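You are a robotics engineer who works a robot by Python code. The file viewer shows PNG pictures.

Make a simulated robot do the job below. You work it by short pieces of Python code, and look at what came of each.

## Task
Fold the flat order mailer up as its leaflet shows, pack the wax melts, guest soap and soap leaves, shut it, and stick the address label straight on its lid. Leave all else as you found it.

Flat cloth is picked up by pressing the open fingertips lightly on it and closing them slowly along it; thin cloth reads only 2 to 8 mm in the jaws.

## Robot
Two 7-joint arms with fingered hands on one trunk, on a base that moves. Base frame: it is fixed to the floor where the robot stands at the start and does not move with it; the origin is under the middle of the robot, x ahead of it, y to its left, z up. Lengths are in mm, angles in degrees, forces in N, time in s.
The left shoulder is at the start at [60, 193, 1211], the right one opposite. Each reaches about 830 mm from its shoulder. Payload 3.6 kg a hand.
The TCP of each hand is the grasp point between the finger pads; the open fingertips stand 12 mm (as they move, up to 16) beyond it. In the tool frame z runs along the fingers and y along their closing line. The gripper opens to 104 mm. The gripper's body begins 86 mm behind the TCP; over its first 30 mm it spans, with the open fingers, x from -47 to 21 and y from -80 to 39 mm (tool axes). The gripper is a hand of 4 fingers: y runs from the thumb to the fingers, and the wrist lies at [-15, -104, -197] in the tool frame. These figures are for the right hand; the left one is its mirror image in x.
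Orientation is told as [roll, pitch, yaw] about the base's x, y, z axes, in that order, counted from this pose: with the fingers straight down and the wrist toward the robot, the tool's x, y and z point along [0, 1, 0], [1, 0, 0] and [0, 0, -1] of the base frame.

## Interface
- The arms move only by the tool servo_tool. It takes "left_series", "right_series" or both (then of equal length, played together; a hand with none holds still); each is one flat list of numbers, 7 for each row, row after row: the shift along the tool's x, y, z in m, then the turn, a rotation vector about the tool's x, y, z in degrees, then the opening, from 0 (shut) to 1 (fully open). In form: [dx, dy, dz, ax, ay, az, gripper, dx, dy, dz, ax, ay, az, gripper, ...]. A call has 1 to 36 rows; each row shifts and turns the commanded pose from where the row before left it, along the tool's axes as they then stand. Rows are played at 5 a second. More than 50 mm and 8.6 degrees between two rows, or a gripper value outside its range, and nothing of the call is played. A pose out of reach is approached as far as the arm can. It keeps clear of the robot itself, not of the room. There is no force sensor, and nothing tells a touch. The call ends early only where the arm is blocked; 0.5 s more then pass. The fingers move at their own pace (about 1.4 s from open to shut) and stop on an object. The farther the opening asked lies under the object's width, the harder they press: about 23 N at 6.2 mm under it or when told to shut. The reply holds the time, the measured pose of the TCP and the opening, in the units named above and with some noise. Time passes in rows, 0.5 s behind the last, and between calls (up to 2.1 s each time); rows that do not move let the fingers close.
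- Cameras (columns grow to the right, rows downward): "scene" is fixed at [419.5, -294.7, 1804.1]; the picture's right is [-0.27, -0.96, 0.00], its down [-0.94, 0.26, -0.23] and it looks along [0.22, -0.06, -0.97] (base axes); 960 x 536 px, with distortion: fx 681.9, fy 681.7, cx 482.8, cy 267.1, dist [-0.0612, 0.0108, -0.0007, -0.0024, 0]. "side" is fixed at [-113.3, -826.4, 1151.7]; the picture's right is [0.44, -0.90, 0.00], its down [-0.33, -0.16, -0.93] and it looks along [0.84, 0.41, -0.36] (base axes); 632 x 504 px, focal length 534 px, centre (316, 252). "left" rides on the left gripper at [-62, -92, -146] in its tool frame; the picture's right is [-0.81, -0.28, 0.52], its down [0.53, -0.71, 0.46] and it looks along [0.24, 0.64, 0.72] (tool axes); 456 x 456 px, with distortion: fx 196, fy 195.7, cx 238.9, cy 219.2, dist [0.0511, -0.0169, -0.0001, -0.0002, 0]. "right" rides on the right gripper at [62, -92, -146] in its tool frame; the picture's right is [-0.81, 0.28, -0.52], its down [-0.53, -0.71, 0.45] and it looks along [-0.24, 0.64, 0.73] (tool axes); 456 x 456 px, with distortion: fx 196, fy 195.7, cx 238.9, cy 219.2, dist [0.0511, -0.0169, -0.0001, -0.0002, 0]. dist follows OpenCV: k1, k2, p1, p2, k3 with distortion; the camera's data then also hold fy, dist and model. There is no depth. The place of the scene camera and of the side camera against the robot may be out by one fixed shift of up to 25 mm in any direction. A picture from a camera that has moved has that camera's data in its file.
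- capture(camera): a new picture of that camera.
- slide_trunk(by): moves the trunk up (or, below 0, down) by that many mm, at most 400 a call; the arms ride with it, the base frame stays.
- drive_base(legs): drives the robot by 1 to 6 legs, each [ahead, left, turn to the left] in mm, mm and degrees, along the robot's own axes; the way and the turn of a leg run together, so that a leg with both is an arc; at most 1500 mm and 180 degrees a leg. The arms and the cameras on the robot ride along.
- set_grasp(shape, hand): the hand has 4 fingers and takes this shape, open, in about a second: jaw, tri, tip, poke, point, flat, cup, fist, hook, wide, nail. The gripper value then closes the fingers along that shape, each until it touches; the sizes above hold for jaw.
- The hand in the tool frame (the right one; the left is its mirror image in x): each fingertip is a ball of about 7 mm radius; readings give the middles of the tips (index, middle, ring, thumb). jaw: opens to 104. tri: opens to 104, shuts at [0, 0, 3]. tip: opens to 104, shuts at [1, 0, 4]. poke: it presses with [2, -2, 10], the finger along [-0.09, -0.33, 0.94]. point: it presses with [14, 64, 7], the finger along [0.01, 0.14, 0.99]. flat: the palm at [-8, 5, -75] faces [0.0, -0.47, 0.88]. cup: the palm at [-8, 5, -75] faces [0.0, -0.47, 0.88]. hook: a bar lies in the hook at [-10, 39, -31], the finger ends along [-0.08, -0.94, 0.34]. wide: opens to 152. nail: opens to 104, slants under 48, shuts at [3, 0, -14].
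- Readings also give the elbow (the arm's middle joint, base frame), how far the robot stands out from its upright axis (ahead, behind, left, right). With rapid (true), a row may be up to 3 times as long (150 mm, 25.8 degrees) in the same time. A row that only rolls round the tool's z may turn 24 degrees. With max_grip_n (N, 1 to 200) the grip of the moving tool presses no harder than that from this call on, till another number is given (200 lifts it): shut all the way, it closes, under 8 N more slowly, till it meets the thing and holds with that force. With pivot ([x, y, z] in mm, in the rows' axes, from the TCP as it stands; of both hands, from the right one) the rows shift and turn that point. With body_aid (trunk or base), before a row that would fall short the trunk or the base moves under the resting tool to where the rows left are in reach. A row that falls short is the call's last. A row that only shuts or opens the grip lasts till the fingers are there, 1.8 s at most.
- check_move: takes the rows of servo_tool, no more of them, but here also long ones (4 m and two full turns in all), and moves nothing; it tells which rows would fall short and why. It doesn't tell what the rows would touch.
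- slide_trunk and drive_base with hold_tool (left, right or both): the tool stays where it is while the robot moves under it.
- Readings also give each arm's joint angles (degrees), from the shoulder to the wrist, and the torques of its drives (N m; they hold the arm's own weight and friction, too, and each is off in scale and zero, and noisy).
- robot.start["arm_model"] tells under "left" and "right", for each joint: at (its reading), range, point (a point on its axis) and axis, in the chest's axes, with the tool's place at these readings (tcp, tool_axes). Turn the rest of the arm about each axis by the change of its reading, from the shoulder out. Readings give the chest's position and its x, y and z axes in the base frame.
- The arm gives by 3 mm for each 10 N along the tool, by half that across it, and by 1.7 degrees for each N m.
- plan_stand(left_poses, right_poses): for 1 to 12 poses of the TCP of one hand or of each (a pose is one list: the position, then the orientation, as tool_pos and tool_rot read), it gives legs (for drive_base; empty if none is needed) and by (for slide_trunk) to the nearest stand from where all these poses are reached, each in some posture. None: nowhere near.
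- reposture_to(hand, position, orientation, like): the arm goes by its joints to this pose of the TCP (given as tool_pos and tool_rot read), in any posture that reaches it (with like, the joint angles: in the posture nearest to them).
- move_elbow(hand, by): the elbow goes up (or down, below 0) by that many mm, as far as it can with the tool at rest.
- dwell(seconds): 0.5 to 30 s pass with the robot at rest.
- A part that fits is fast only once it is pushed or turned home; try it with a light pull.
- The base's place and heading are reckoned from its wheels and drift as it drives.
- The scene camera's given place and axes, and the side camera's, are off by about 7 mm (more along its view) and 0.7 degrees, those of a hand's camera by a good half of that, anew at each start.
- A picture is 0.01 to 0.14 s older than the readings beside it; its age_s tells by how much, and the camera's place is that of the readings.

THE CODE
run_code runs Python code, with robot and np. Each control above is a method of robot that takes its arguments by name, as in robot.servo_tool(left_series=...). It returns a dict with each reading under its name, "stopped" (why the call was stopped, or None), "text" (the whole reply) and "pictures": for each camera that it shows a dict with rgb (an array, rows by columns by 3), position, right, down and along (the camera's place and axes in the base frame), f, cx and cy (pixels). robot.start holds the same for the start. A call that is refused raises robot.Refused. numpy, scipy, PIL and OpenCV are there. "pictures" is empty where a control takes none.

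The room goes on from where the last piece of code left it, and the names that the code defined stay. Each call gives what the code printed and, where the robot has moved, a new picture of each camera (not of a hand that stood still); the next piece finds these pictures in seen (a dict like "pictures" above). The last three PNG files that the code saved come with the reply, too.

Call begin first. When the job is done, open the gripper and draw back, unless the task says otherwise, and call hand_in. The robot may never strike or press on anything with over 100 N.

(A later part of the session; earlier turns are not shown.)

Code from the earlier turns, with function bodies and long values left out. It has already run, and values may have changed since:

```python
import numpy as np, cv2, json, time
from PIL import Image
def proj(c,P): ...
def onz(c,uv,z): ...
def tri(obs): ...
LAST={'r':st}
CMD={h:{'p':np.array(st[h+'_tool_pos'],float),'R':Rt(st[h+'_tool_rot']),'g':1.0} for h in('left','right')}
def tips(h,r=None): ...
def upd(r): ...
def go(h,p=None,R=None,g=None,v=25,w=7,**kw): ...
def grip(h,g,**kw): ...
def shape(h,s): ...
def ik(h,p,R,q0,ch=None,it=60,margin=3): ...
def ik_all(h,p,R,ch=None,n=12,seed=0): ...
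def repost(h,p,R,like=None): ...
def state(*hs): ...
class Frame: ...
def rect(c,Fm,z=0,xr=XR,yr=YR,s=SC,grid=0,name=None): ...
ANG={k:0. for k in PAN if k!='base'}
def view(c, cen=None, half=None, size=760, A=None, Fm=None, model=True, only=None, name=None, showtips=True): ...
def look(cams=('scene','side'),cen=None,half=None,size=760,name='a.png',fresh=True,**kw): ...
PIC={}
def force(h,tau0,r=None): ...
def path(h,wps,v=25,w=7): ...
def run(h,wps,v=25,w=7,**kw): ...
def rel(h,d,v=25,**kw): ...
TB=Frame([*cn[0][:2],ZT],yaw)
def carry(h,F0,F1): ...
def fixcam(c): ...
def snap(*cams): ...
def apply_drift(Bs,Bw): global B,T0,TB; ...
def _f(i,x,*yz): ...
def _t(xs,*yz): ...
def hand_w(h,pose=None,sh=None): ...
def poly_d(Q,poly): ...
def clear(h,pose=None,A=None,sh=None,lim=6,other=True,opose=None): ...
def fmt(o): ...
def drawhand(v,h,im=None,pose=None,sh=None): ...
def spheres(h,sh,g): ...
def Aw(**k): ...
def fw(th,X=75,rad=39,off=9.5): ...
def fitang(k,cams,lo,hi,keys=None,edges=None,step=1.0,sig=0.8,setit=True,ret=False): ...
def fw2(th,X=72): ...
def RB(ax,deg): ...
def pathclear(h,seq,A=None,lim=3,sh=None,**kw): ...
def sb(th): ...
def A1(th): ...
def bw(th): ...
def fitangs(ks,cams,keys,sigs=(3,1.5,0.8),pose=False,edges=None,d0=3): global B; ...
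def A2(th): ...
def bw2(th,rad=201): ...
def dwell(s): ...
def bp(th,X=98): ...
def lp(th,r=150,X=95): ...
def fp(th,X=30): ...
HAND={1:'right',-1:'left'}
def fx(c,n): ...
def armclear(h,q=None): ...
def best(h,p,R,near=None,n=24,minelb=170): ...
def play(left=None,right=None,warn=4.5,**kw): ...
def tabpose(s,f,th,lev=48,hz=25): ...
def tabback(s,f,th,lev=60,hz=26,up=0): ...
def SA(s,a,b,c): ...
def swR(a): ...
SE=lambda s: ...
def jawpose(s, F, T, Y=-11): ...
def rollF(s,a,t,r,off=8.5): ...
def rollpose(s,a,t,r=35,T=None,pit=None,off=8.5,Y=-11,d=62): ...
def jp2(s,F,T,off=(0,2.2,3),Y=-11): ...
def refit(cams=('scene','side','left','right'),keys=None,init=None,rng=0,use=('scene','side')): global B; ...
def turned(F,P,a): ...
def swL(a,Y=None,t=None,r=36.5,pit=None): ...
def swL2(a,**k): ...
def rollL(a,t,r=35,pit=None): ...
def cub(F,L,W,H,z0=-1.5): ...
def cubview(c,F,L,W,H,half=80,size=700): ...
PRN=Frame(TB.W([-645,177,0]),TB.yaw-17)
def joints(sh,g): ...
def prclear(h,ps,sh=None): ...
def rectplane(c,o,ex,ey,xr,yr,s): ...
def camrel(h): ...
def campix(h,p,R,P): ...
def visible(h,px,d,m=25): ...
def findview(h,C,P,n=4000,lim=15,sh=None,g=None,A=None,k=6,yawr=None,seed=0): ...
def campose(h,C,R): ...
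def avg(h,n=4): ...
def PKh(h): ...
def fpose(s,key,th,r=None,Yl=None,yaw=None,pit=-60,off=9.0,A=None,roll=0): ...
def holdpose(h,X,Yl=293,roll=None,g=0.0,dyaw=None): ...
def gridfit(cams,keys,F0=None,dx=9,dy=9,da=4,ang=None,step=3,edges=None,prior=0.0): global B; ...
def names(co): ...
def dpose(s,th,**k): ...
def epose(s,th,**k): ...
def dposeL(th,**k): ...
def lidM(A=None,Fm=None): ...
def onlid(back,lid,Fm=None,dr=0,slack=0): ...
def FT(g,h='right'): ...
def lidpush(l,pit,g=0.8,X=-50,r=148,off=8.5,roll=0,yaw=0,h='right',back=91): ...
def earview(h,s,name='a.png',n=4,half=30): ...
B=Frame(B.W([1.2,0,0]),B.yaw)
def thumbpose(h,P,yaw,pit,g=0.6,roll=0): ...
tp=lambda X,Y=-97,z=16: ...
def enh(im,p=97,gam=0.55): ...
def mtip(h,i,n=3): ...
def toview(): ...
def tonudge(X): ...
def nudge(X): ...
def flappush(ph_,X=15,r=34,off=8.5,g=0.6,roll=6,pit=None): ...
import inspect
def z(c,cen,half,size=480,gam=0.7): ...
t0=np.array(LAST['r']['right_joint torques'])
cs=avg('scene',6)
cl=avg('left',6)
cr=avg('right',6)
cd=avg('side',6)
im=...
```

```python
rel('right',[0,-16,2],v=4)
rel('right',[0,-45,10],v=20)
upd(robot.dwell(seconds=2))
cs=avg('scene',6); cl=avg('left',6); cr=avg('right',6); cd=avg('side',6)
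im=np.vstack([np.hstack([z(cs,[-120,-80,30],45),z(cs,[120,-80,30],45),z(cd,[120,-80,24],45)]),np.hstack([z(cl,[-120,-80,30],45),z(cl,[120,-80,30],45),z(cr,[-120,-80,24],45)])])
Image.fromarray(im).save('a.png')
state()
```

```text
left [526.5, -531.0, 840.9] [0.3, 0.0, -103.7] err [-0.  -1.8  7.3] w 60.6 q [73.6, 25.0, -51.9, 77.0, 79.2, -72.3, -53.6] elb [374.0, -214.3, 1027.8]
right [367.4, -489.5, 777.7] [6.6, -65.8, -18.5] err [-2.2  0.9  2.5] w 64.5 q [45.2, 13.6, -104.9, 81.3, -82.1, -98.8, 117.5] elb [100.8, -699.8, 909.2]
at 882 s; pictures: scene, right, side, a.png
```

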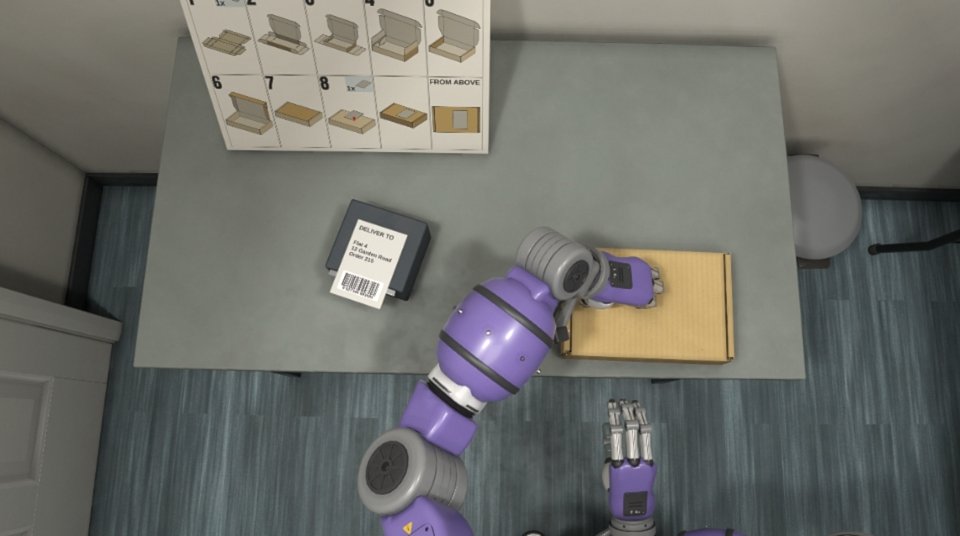

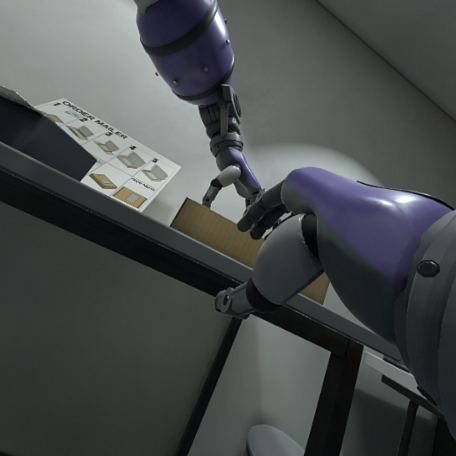

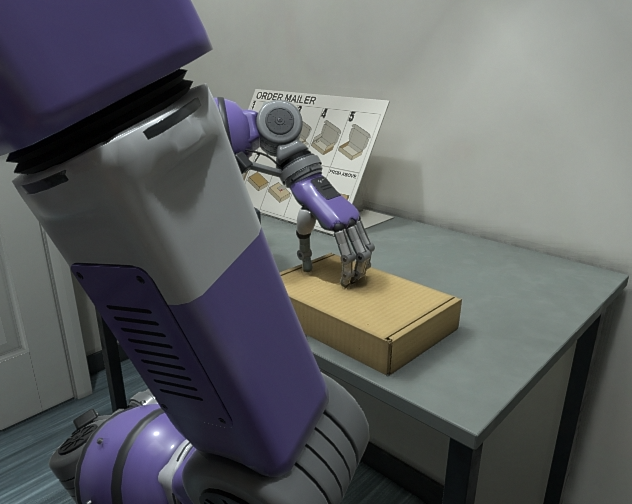

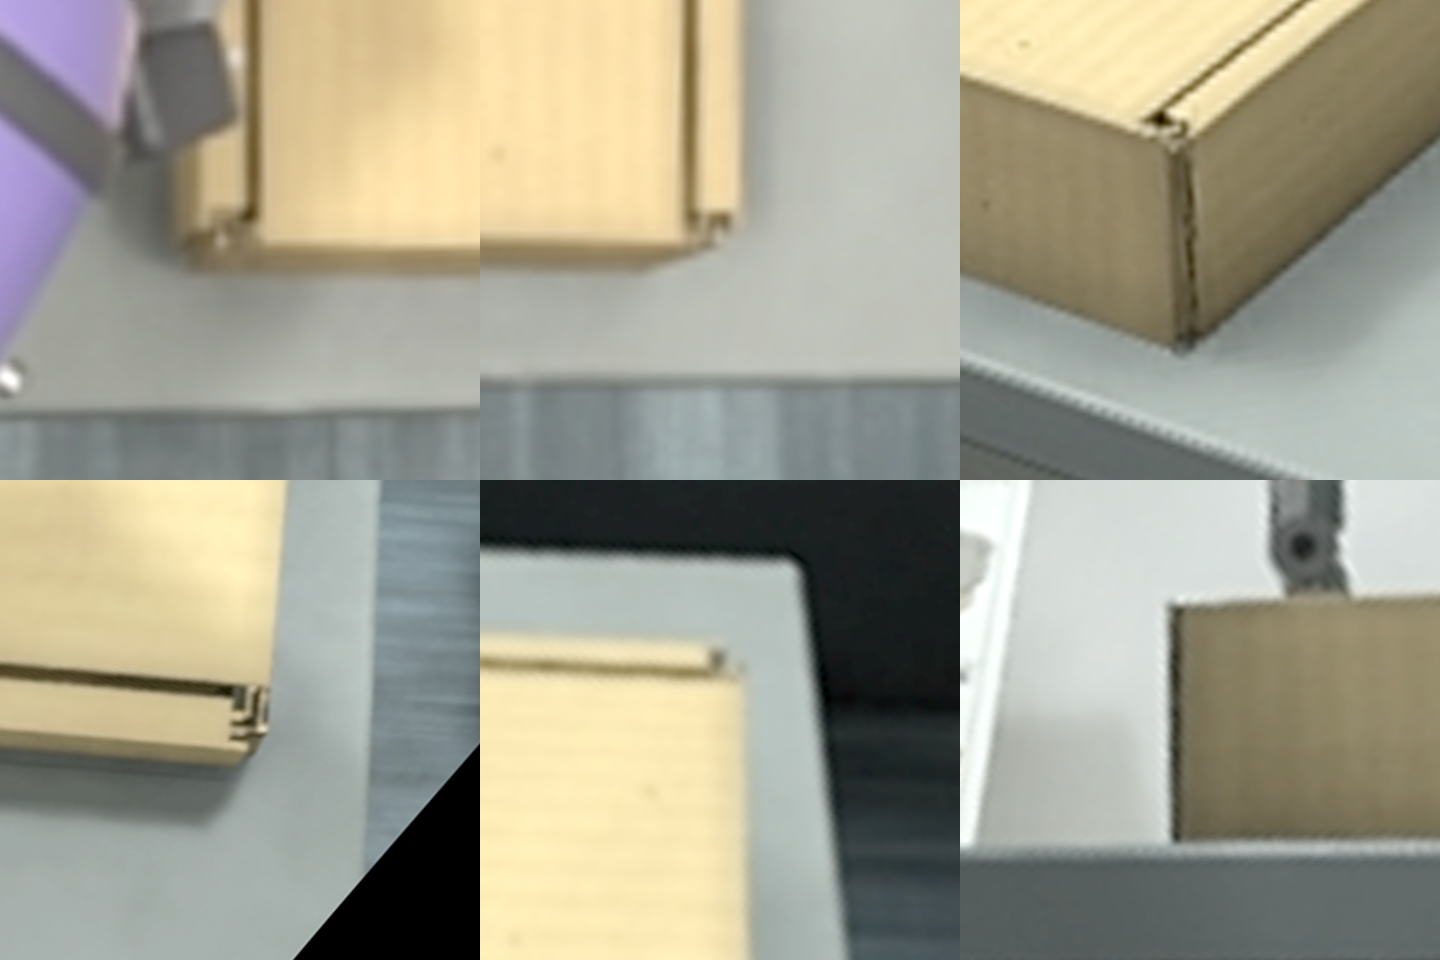

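```python
rel('left',[0,0,14],v=4)
rel('left',[-20,0,50],v=20)
upd(robot.dwell(seconds=3))
cs=avg('scene',6); cl=avg('left',6); cr=avg('right',6); cd=avg('side',6)
im=np.vstack([np.hstack([z(cs,[-120,-80,30],45),z(cs,[120,-80,30],45),z(cd,[120,-80,24],45)]),np.hstack([z(cl,[-120,-80,30],45),z(cl,[120,-80,30],45),z(cr,[-120,-80,24],45)])])
Image.fromarray(im).save('a.png')
state()
```

```text
left [531.0, -510.8, 898.4] [0.1, 0.4, -103.8] err [-1.8 -0.6  0.8] w 62.0 q [77.9, 29.4, -50.6, 83.3, 82.7, -77.9, -48.8] elb [387.5, -196.3, 1050.7]
right [367.7, -489.6, 777.6] [6.6, -65.7, -18.3] err [-1.9  0.8  2.4] w 64.5 q [45.2, 13.6, -104.9, 81.3, -82.1, -98.8, 117.5] elb [97.1, -697.9, 909.9]
at 888 s; pictures: scene, left, side, a.png
```

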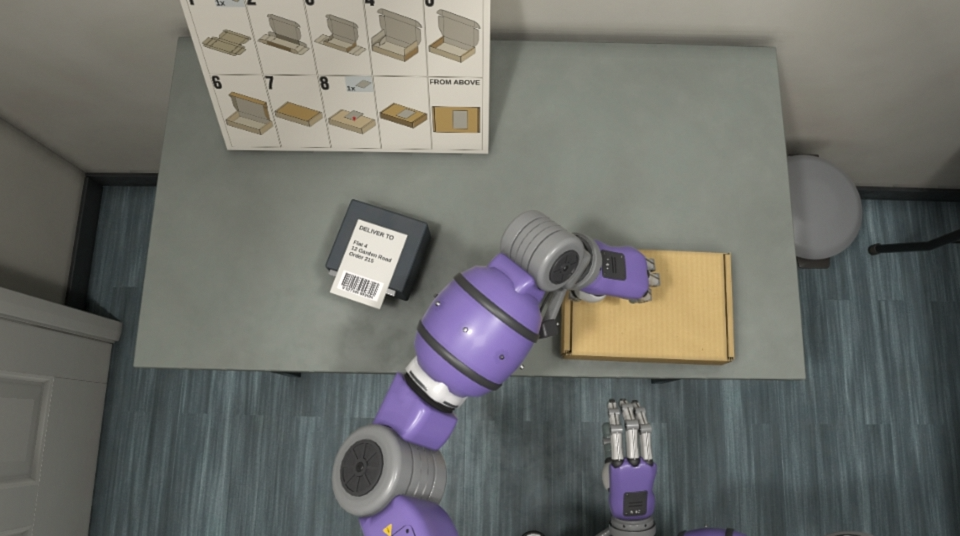

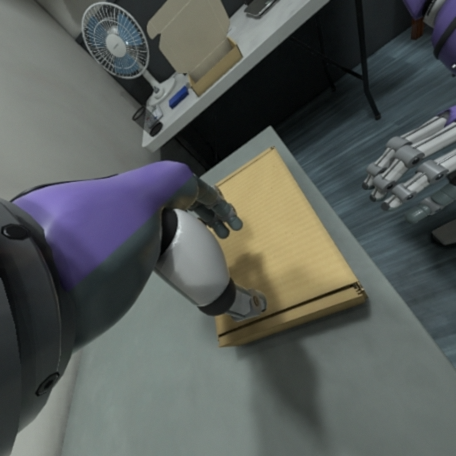

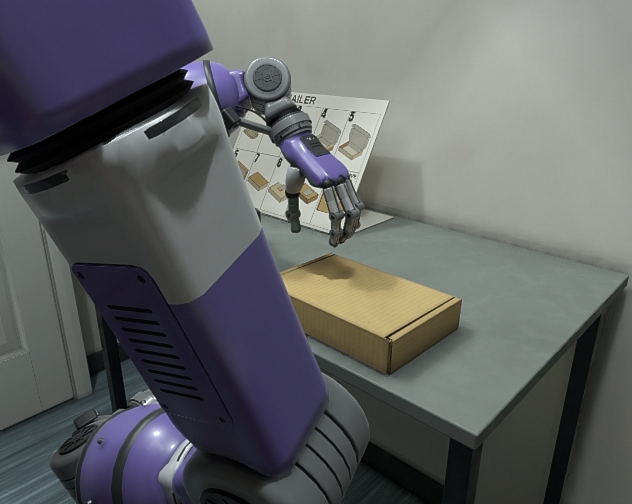

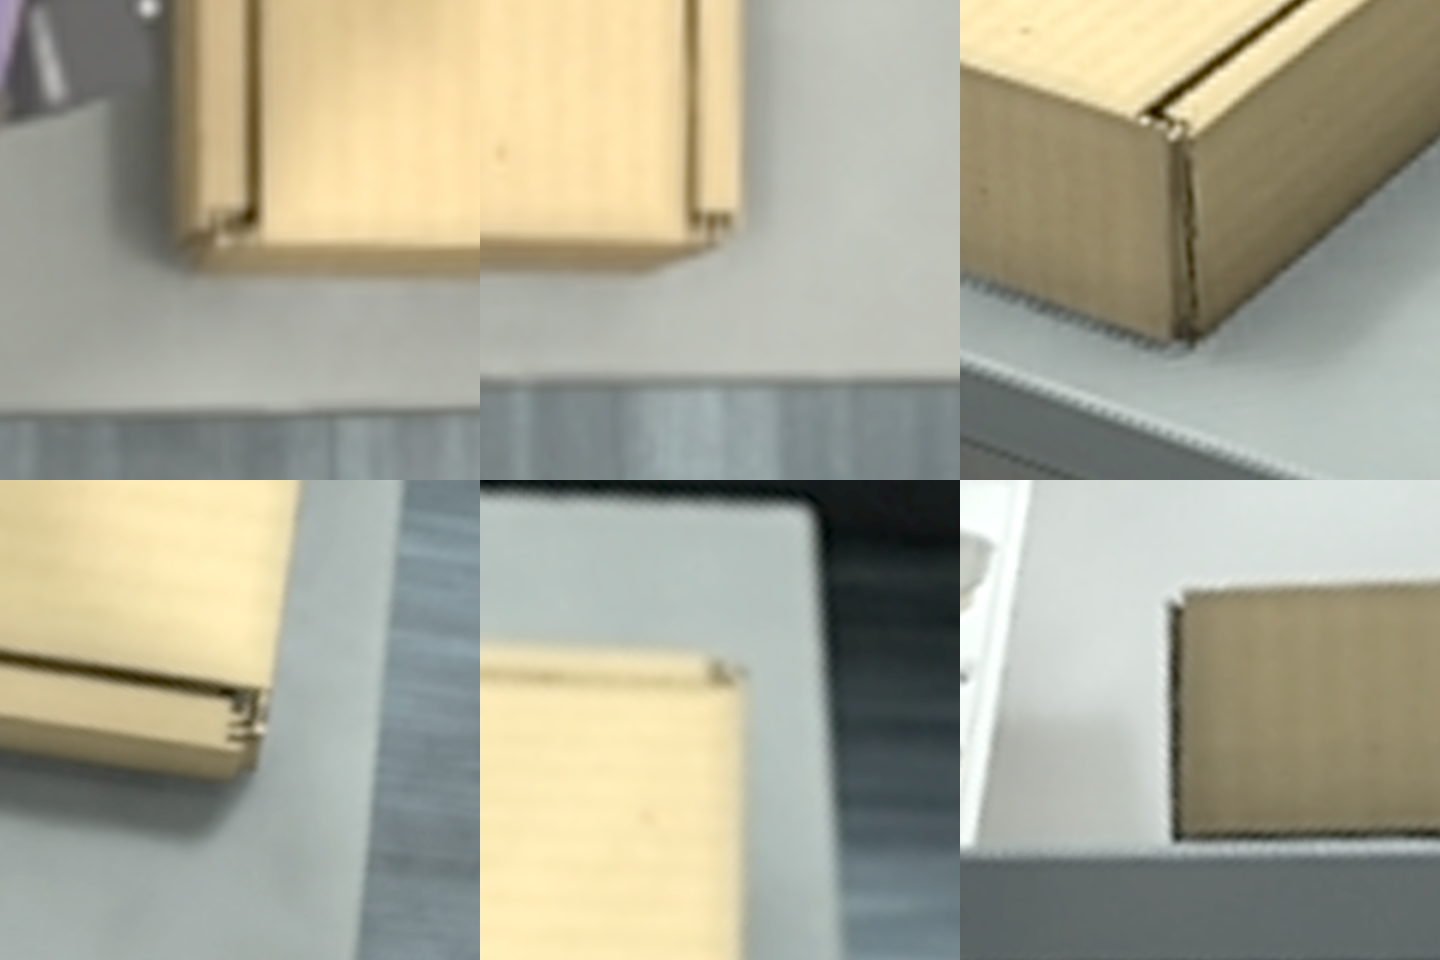

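```python
cs=avg('scene',10)
rgb=cs['rgb']
a=cv2.resize(rgb[70:150,320:495],None,fx=9,fy=9,interpolation=cv2.INTER_CUBIC)
Image.fromarray(a.astype(np.uint8)).save('a.png')
b=cv2.resize(rgb[190:320,315:445],None,fx=8,fy=8,interpolation=cv2.INTER_CUBIC)
Image.fromarray(b.astype(np.uint8)).save('b.png')
import os; print([f for f in os.listdir('.') if f.endswith('.png')])
```

```text
['a.png', 'c.png', 'b.png']
at 888 s; pictures: a.png, b.png
```

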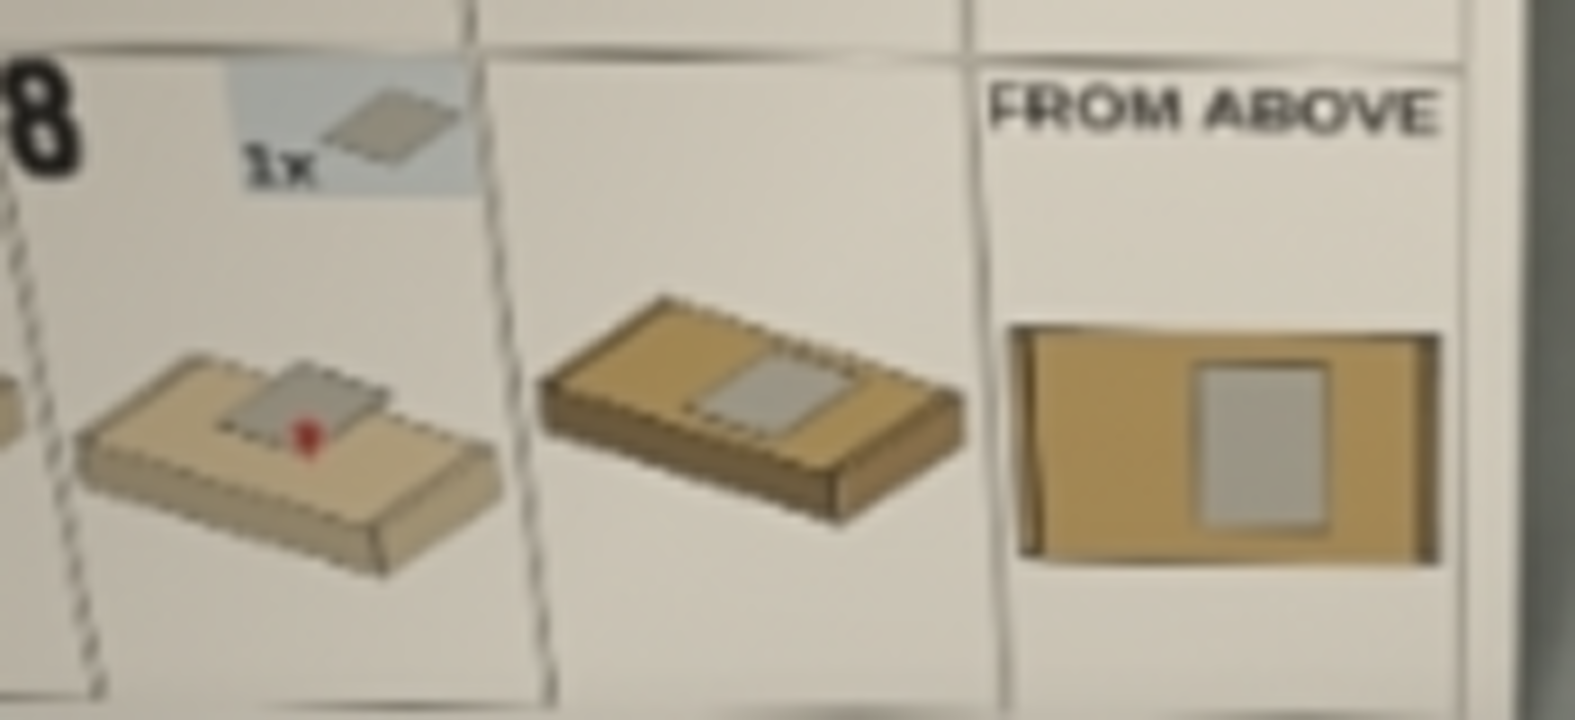

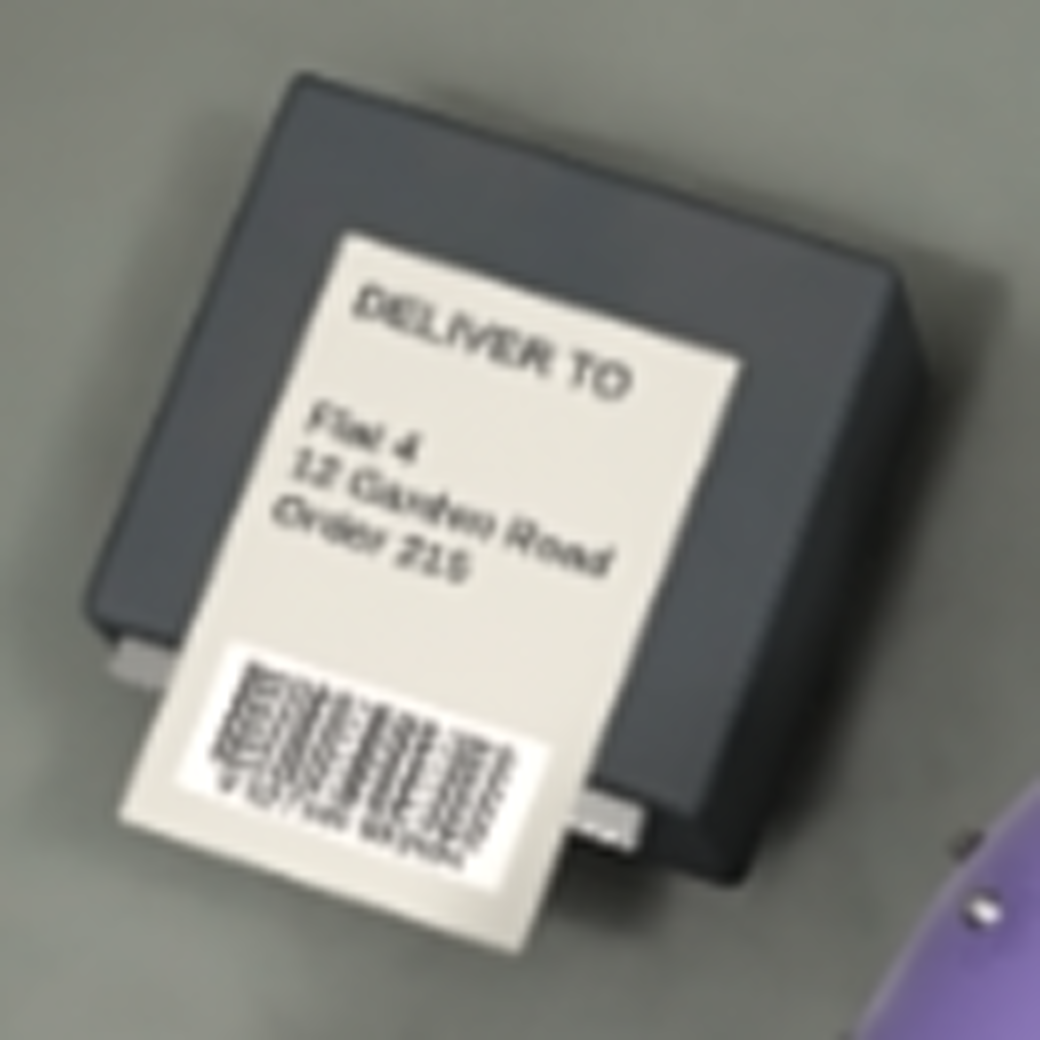

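```python
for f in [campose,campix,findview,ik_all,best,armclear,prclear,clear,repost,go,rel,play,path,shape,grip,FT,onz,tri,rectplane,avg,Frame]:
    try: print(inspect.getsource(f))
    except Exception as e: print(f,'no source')
print(PRN,TB,B)
print(HAND.keys() if hasattr(HAND,'keys') else np.shape(HAND))
```

```text
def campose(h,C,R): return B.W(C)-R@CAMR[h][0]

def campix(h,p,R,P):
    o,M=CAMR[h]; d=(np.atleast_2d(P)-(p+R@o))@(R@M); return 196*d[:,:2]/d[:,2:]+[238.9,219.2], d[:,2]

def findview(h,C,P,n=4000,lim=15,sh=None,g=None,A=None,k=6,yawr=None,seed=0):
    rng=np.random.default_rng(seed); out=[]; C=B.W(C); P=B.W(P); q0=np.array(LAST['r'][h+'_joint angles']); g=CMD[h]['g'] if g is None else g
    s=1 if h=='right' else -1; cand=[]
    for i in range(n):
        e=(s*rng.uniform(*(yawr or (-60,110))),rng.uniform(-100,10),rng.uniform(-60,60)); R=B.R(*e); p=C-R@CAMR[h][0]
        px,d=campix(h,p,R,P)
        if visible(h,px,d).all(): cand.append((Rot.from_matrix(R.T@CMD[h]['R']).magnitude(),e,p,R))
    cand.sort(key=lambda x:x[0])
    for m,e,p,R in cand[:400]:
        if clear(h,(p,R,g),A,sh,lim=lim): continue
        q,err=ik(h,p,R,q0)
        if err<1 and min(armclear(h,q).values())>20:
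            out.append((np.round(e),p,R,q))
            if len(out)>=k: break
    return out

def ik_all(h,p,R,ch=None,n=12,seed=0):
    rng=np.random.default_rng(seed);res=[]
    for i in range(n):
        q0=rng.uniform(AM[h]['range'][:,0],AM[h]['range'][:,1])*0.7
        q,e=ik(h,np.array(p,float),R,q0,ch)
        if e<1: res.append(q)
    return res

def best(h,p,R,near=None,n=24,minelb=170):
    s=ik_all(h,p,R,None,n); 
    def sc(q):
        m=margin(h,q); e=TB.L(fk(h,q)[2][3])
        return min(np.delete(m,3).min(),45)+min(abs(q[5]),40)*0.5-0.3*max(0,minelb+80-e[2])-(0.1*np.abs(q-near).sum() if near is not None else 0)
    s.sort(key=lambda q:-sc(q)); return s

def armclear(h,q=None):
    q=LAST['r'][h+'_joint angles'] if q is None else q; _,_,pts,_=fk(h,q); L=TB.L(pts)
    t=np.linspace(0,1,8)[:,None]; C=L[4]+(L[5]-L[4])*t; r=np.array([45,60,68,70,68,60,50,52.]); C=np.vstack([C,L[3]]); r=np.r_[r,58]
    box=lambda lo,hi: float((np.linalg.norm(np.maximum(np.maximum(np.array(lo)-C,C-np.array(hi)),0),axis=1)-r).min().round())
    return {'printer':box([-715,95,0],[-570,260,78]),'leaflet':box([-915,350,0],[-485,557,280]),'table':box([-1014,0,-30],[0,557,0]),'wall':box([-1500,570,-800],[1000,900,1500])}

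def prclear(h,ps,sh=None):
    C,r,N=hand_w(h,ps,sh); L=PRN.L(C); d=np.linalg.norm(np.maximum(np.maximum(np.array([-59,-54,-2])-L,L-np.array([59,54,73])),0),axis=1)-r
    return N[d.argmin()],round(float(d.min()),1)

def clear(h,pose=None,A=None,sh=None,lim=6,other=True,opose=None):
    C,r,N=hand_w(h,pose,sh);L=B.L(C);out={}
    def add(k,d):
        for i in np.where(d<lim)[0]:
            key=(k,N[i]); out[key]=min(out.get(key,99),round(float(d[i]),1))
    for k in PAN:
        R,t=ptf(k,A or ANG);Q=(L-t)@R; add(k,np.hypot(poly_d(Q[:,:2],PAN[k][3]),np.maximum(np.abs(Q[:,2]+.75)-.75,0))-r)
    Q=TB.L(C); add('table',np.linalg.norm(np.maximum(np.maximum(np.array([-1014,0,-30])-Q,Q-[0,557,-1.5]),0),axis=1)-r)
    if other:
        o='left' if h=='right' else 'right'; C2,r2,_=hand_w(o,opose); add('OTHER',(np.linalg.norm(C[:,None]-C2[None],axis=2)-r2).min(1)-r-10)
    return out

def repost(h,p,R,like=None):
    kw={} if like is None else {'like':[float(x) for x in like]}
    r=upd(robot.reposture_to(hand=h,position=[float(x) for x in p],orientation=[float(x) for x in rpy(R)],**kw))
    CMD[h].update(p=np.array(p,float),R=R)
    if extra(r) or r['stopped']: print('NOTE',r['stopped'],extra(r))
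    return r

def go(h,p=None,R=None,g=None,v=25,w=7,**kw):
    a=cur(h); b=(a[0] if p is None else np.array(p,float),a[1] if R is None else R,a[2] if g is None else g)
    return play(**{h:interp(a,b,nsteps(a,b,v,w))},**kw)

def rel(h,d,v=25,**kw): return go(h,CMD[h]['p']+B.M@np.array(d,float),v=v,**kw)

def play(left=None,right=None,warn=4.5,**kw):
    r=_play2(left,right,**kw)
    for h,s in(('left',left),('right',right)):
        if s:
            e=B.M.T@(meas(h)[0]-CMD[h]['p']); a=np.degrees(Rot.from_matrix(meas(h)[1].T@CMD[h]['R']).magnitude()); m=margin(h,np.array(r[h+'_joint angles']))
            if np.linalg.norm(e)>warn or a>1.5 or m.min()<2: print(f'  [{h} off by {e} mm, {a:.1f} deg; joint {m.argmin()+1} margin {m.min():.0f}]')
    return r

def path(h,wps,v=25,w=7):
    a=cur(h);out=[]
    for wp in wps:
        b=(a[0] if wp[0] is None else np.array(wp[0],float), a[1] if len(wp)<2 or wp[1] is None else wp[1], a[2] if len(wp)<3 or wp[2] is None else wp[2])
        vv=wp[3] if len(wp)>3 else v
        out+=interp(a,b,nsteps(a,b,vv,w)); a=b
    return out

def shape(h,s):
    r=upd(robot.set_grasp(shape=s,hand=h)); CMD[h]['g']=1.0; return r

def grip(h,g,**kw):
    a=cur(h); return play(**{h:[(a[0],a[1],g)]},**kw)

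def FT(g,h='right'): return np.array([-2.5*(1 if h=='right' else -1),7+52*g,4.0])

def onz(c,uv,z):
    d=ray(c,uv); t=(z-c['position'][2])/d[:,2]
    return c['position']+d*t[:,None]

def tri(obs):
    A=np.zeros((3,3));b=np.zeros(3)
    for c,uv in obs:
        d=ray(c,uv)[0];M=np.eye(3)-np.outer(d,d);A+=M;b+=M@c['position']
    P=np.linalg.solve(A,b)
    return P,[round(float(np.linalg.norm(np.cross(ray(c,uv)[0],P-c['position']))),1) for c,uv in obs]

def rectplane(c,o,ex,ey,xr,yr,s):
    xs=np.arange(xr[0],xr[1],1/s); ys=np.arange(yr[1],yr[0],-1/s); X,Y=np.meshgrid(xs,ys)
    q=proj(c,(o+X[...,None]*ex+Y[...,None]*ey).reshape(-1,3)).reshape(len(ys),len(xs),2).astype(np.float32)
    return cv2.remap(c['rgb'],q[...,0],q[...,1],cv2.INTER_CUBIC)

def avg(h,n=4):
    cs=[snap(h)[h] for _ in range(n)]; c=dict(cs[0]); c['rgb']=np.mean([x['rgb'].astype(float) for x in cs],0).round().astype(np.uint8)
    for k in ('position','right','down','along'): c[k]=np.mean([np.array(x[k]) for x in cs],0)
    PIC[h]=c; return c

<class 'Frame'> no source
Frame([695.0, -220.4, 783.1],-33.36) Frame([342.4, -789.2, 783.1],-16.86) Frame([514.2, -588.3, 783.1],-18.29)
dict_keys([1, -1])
at 888 s; pictures: none, as the robot has not moved
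```

```python
uvL=np.array([[118,820],[522,957],[743,360],[343,230]])/8+[315,190]-0.5+1/16
for zz in (70,73,76):
    Q=TB.L(onz(cs,uvL,TB.O[2]+zz)); print(zz,Q[:,:2].round(1).tolist(),'sides',np.linalg.norm(Q-np.roll(Q,-1,0),axis=1).round(1))
Q=onz(cs,uvL,TB.O[2]+73); cen=Q.mean(0); ax=(Q[2]+Q[3]-Q[0]-Q[1]); 
print('axis yaw',np.degrees(np.arctan2(ax[1],ax[0])), 'PRN',PRN.L(Q).round(1))
LB=Frame([cen[0],cen[1],TB.O[2]],np.degrees(np.arctan2(ax[1],ax[0])))
print(LB.L(Q).round(1))
ql=np.array(LAST['r']['left_joint angles'])
for pit in (-66,-72,-78):
    R=LB.R(0,pit,0); p=LB.W([0,-45,73])
    s=best('left',p,R)
    print(pit,'pick',[np.round(x).tolist() for x in s[:3]], clear('left',(p,R,0.3),other=False,lim=15), prclear('left',(p,R,0.3)))
    R=B.R(0,pit,0); p=B.W([21,-45,48+104*np.sin(np.radians(90+pit))])
    s=best('left',p,R)
    print(pit,'lay',[np.round(x).tolist() for x in s[:3]], clear('left',(p,R,0.02),other=False,lim=15), clear('left',(p,R,0.15),other=False,lim=15))
```

```text
70 [[-709.1, 107.1], [-635.8, 83.8], [-601.3, 194.0], [-675.4, 217.3]] sides [ 76.9 115.5  77.7 115.3]
73 [[-708.4, 106.5], [-635.3, 83.3], [-601.0, 193.2], [-674.8, 216.4]] sides [ 76.7 115.2  77.4 114.9]
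76 [[-707.7, 105.9], [-634.9, 82.8], [-600.6, 192.3], [-674.2, 215.5]] sides [ 76.4 114.8  77.2 114.6]
axis yaw -34.0369471937245 PRN [[-40.5 -80.8  73. ]
 [ 36.1 -82.3  73. ]
 [ 37.9  32.8  73. ]
 [-39.6  34.1  73. ]]
[[-38.3 -57.2  73. ]
 [ 38.3 -57.8  73. ]
 [ 38.7  57.3  73. ]
 [-38.7  57.7  73. ]]
-66 pick [[31.0, 55.0, -33.0, 63.0, 35.0, 53.0, 25.0], [30.0, 55.0, -31.0, 64.0, 33.0, 53.0, 25.0], [29.0, 54.0, -29.0, 63.0, 31.0, 52.0, 27.0]] {} ('index.tip', 11.1)
-66 lay [[49.0, 17.0, -82.0, 94.0, -79.0, -78.0, 102.0], [17.0, -1.0, -40.0, 94.0, -117.0, -40.0, 108.0], [16.0, -2.0, -38.0, 94.0, 60.0, 38.0, -70.0]] {} {}
-72 pick [[33.0, 51.0, -33.0, 56.0, 33.0, 62.0, 26.0], [32.0, 50.0, -30.0, 56.0, 30.0, 61.0, 27.0], [32.0, 48.0, -27.0, 56.0, 27.0, 60.0, 28.0]] {} ('thumb.tip', 11.3)
-72 lay [[50.0, 15.0, -85.0, 86.0, -85.0, -82.0, 109.0], [21.0, 1.0, -43.0, 86.0, -125.0, -48.0, 119.0], [15.0, -6.0, -33.0, 86.0, 38.0, 41.0, -51.0]] {} {('lid', 'thumb.1'): 13.2, ('lid', 'thumb.2'): 10.6, ('lid', 'thumb.tip'): 9.3}
-78 pick [[37.0, 45.0, -34.0, 46.0, 31.0, 71.0, 27.0], [36.0, 44.0, -30.0, 46.0, 28.0, 70.0, 29.0], [36.0, 44.0, -27.0, 46.0, 25.0, 70.0, 30.0]] {} ('thumb.tip', 8.9)
-78 lay [[50.0, 13.0, -87.0, 77.0, -92.0, -85.0, 117.0], [26.0, 3.0, -48.0, 77.0, -129.0, -59.0, 127.0], [22.0, -2.0, -40.0, 77.0, 41.0, 55.0, -48.0]] {('front', 'thumb.0'): 11.1, ('front', 'thumb.1'): 8.8, ('lid', 'thumb.0'): 9.9, ('lid', 'thumb.1'): 6.5, ('lid', 'thumb.2'): 6.7, ('lid', 'thumb.tip'): 5.9, ('flap', 'thumb.0'): 9.3, ('flap', 'thumb.1'): 7.4} {('front', 'thumb.0'): 10.8, ('front', 'thumb.1'): 2.1, ('front', 'thumb.2'): 14.6, ('lid', 'thumb.0'): 10.2, ('lid', 'thumb.1'): -0.5, ('lid', 'thumb.2'): -0.8, ('lid', 'thumb.tip'): -1.3, ('flap', 'thumb.0'): 9.0, ('flap', 'thumb.1'): 1.6}
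at 888 s; pictures: none, as the robot has not moved
```

```python
ANG.update(flap=90,lid=88.7)
R=B.R(-45,-35,0); p=TB.W([-470,10,230])
print(ik('left',p,R,ql))
run('left',[(CMD['left']['p']+[0,0,60],None,None),(p,R,0.5)],v=35,w=8)
state()
Rk=LB.R(0,-60,0); pk=LB.W([0,-150,190])
s=best('left',pk,Rk,near=np.array([32,50,-30,56,30,61,27])); print([np.round(x).tolist() for x in s[:4]])
```

```text
(array([ -3.8,  76.9,  16.9, 127.2, 115.2, -21. , -44.5]), np.float64(0.06067985336977572))
left [488.0, -342.9, 1013.1] [0.1, -35.4, -63.1] err [-0.3 -0.6  0. ] w 51.4 q [-2.2, 74.3, 16.2, 127.5, 112.2, -22.8, -42.8] elb [196.9, 39.2, 1125.6]
right [367.7, -489.6, 777.4] [6.6, -65.7, -18.4] err [-1.9  0.8  2.2] w 64.5 q [45.0, 13.5, -104.9, 80.9, -82.0, -98.7, 117.8] elb [99.3, -702.5, 914.9]
[[-16.0, 51.0, 31.0, 99.0, -1.0, 34.0, 58.0], [-7.0, 40.0, 35.0, 99.0, -30.0, 38.0, 81.0], [-38.0, 70.0, 30.0, 99.0, 45.0, 43.0, 24.0], [-5.0, 39.0, 36.0, 99.0, -33.0, 39.0, 83.0]]
at 890 s; pictures: scene, left, side
```

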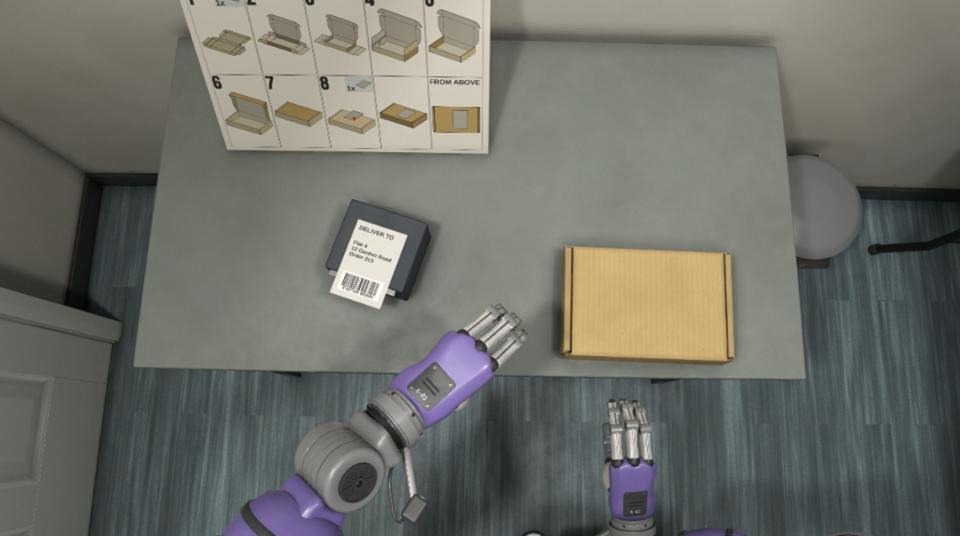

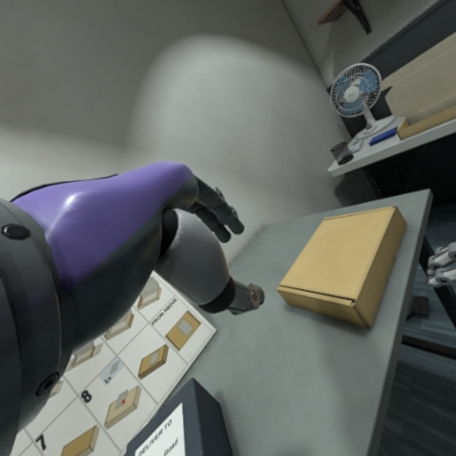

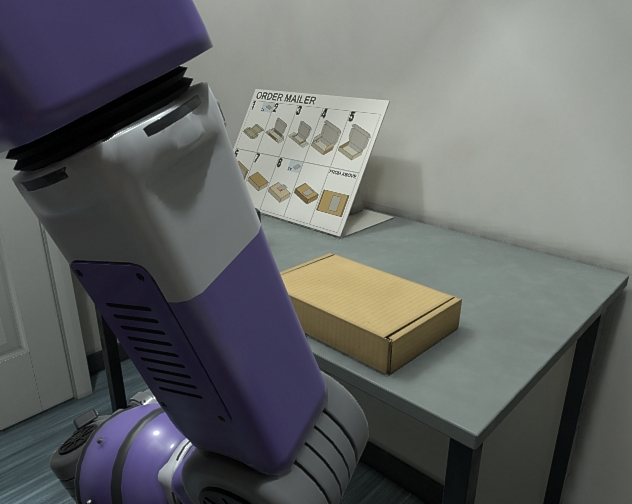

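```python
for n in ('scene','side','left','right'): avg(n,5)
gridfit(('scene','left','side','right'),['lid','flap','outR','outL','strR','strL'],dx=3,dy=3,da=1)
look(('scene','left','right','side'),cen=[0,0,25],half=170,size=640,fresh=False,only=['lid','flap','outR','outL','strR','strL'])
Bshut=B
repost('left',pk,Rk,like=[-10,55,15,99,15,35,45])
state()
```

```text
shift [6.5 1. ] turn -1.74  score 1.40 Frame([513.0, -594.8, 783.1],-20.03) TB [-235.5  106.9] -3.2
left [551.3, -121.7, 974.0] [0.2, -60.2, -34.3] err [-0.2  0.2  0.9] w 51.4 q [-21.9, 57.0, 28.6, 98.8, 15.6, 35.4, 45.4] elb [101.9, 28.0, 1079.4]
right [367.6, -489.5, 777.5] [6.6, -65.7, -18.4] err [-2.   0.9  2.3] w 64.5 q [45.0, 13.5, -104.9, 80.9, -82.0, -98.7, 117.8] elb [99.3, -702.5, 914.9]
at 893 s; pictures: scene, left, side, a.png
```

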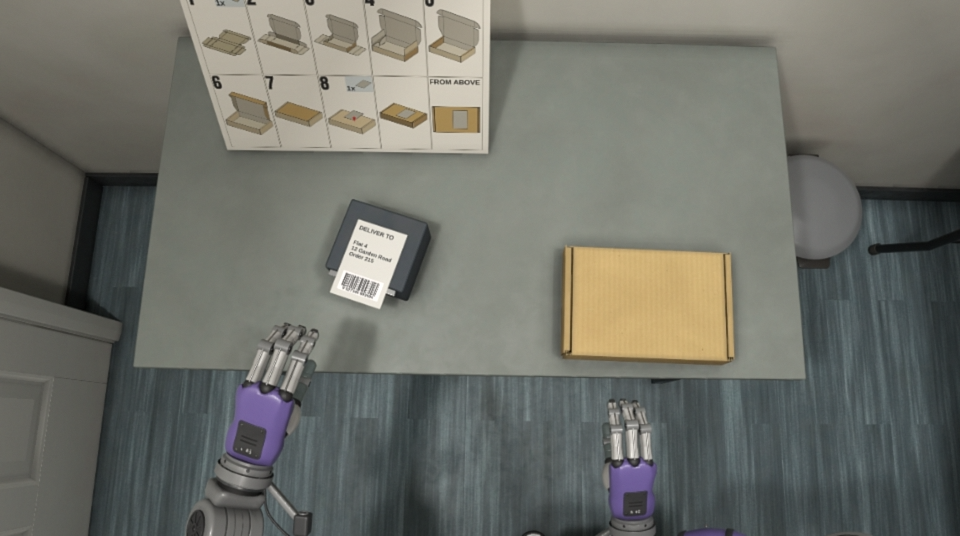

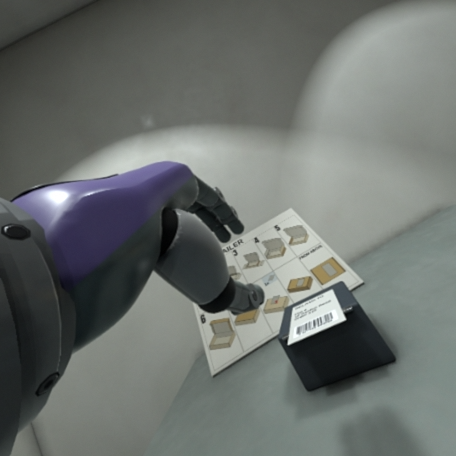

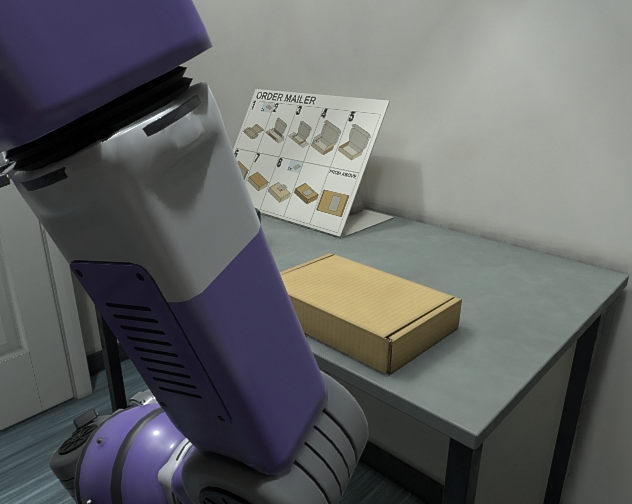

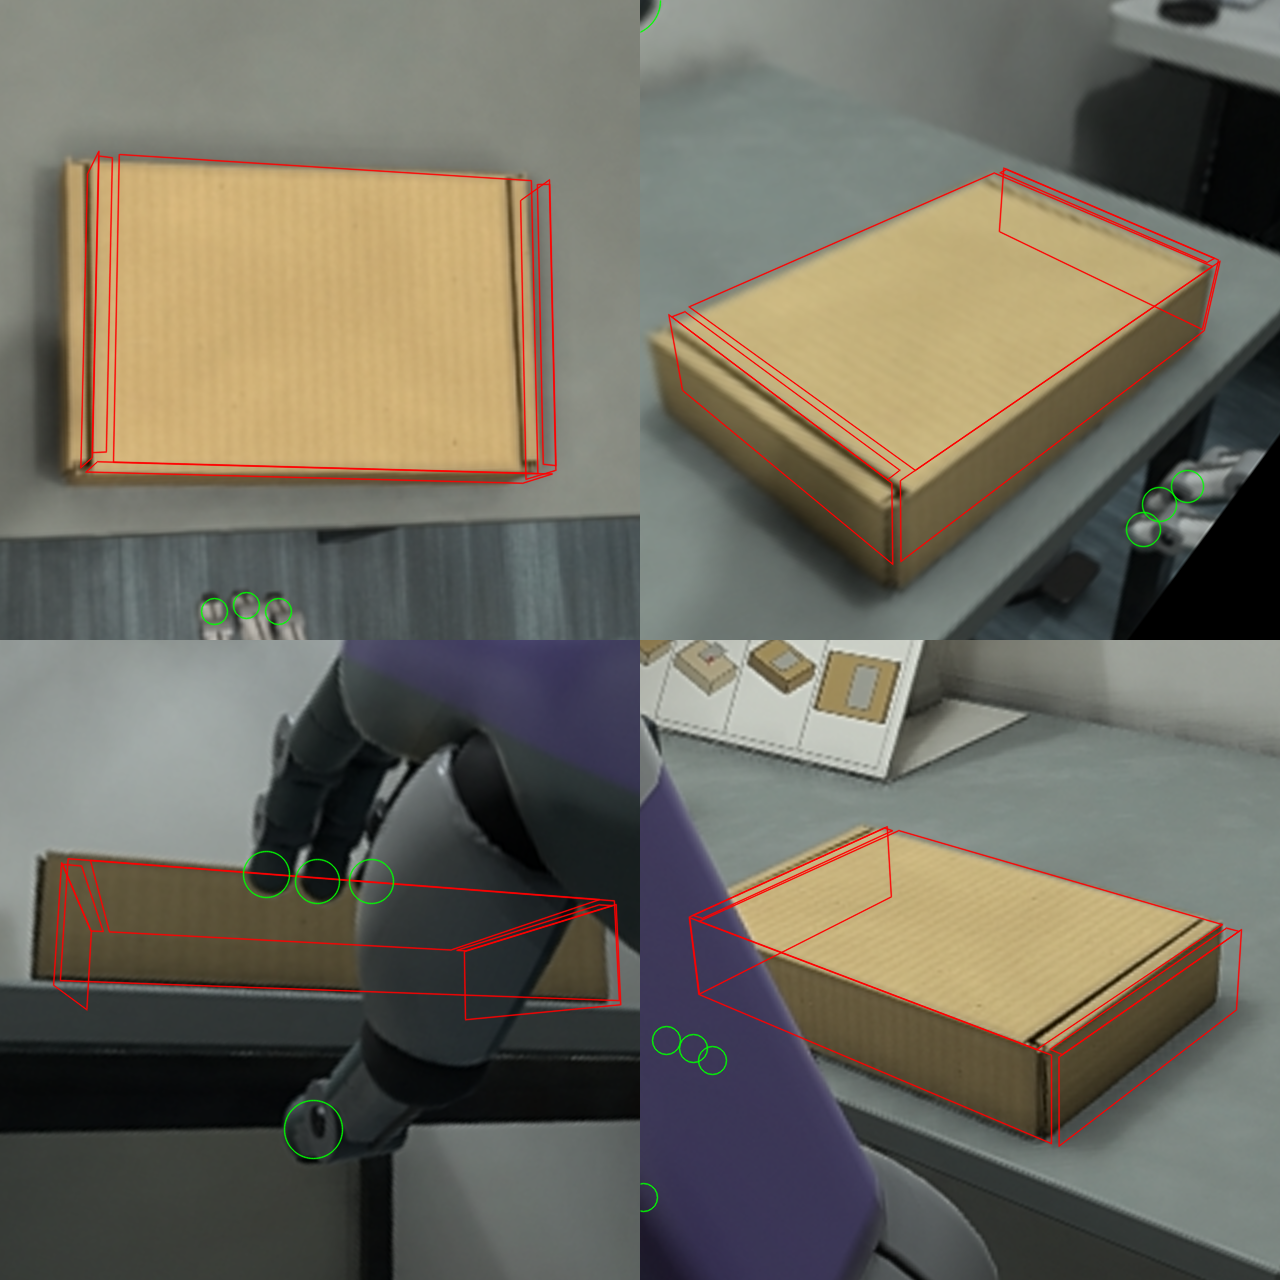

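```python
from scipy import ndimage as ndi
def linefit(c,F,zf,axis,pos,span,kind,win=8,step=4,chan=None):
    # scan across a line in frame F at height zf(x,y); axis 'x': line runs along x at y=pos
    pts=[]
    for u in np.arange(span[0],span[1]+.1,step):
        t=np.arange(pos-win,pos+win,0.1); prof=0
        for du in (-1.5,0,1.5):
            xy=np.c_[np.full_like(t,u+du),t] if axis=='x' else np.c_[t,np.full_like(t,u+du)]
            P=F.W(np.c_[xy,zf(xy[:,0],xy[:,1]) if callable(zf) else np.full_like(t,zf)]); q=proj(c,P)
            img=c['rgb'].astype(float); im=img.mean(2) if chan is None else chan(img)
            prof=prof+ndi.map_coordinates(im,[q[:,1],q[:,0]],order=3,prefilter=False)
        prof=ndi.gaussian_filter1d(prof,4,mode='nearest')
        s={'dark':-prof,'up':np.gradient(prof),'down':-np.gradient(prof)}[kind]
        pts.append((u,t[s.argmax()]))
    pts=np.array(pts); k=np.ones(len(pts),bool)
    for i in range(4):
        a,b=np.polyfit(pts[k,0],pts[k,1],1); r=pts[:,1]-(a*pts[:,0]+b); k=np.abs(r)<max(2.2*r[k].std(),0.15)
    ang=np.degrees(np.arctan(a))*(1 if axis=='x' else -1)
    return round(float(a*np.mean(span)+b),2),round(float(ang),2),round(float(r[k].std()),2)
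B=Frame([514.2,-588.3,783.1],-18.0)
cs=avg('scene',10)
zl=lambda x,y:48.5-y*0.012
print('slitL',linefit(cs,B,47,'y',-116,(-60,60),'dark'))
print('slitR',linefit(cs,B,47,'y',112,(-60,60),'dark'))
print('back',linefit(cs,B,47.5,'x',78,(-100,100),'down',win=6))
print('front',linefit(cs,B,49.5,'x',-81,(-100,100),'up',win=4))
print('right outer',linefit(cs,B,48,'y',123,(-60,60),'down',win=5))
print('left outer top',linefit(cs,B,48,'y',-125,(-60,60),'up',win=4))
Image.fromarray(rect(cs,B,48,(-150,150),(-110,110),4,10)).save('a.png')
```

```text
slitL (-119.59, -0.41, 0.07)
slitR (108.04, -0.16, 0.06)
back (77.85, -0.27, 0.16)
front (-82.71, -0.35, 0.13)
right outer (118.43, -0.03, 0.05)
left outer top (-128.49, -0.02, 0.02)
at 893 s; pictures: a.png
```

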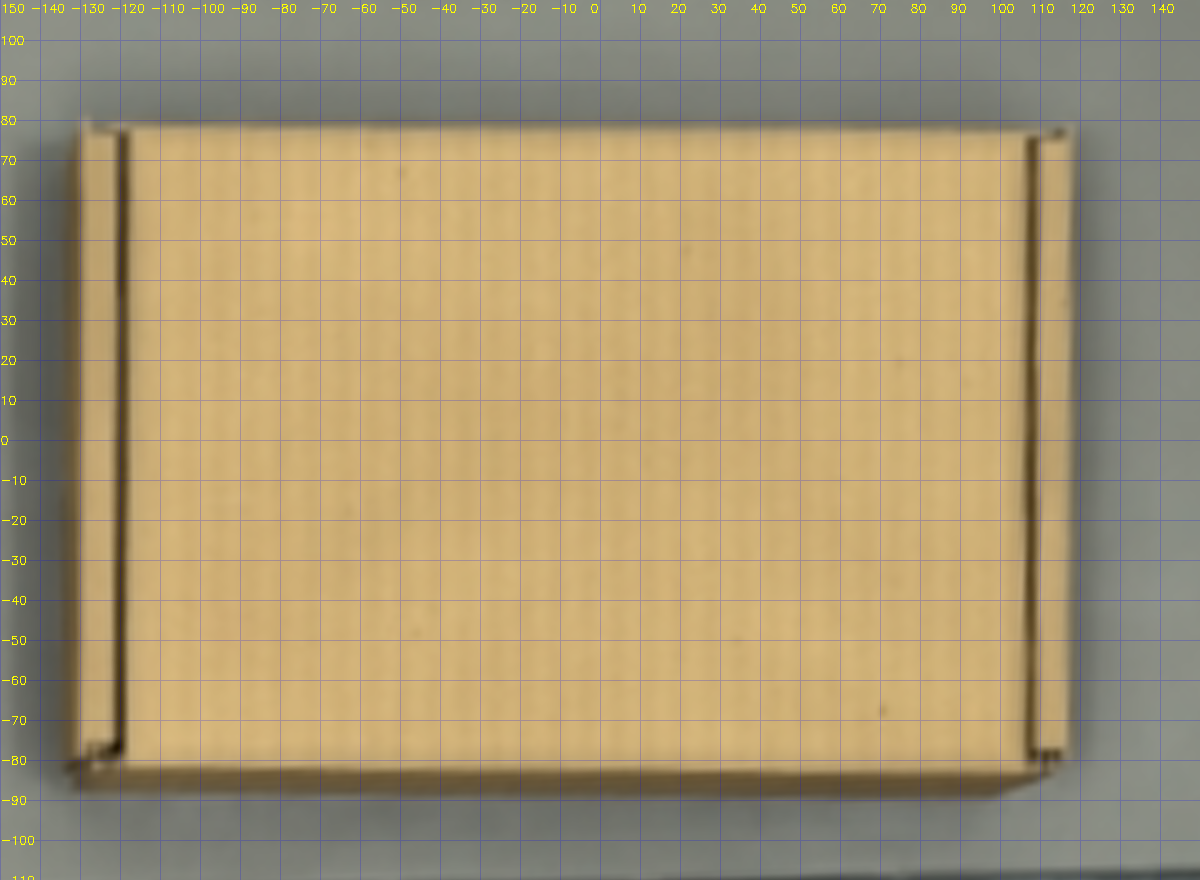

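```python
B=Frame(B.W([-5.4,-0.9,0]),-18.25); Bshut=B; print(B)
def lview(c,cen=(0,-30,70),half=80,size=760,F=None,tips=True,gam=None):
    v=view(c,cen,half,size,Fm=F or LB,model=False,showtips=tips); im=v['im']
    if gam: im=np.clip(255*(im/max(np.percentile(im,99),1))**gam,0,255).astype(np.uint8)
    return v,im
obsL=[]
R=LB.R(0,-60,0); p=LB.W([-40,-70,170])
print(prclear('left',(p,R,0.5)),clear('left',(p,R,0.5),other=False,lim=20))
go('left',p,R,v=25)
c1=avg('left',5); print(LB.L(c1['position']))
R=LB.R(0,-72,0); p=LB.W([0,-100,113])
print(prclear('left',(p,R,0.5)),clear('left',(p,R,0.5),other=False,lim=20))
run('left',[(LB.W([-20,-110,160]),None),(p,R)],v=20)
c2=avg('left',5); print(LB.L(c2['position']))
v1,i1=lview(c1); v2,i2=lview(c2,gam=0.7)
Image.fromarray(np.hstack([i1,i2])).save('a.png'); state()
```

```text
Frame([515.0, -582.9, 783.1],-18.25)
('thumb.tip', 77.7) {}
[  18.  -237.1  164.6]
('thumb.tip', 70.2) {}
[  59.9 -260.9   75.4]
left [593.9, -150.8, 896.1] [-0.5, -72.0, -33.5] err [ 1.  -0.9  0. ] w 51.4 q [10.7, 47.0, 1.2, 72.8, 12.9, 53.4, 37.3] elb [162.0, -29.2, 993.2]
right [367.7, -489.6, 777.6] [6.6, -65.7, -18.4] err [-1.9  0.8  2.4] w 64.5 q [45.1, 13.5, -104.9, 81.0, -82.0, -98.7, 117.7] elb [99.3, -702.5, 914.9]
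at 896 s; pictures: scene, left, side, a.png
```

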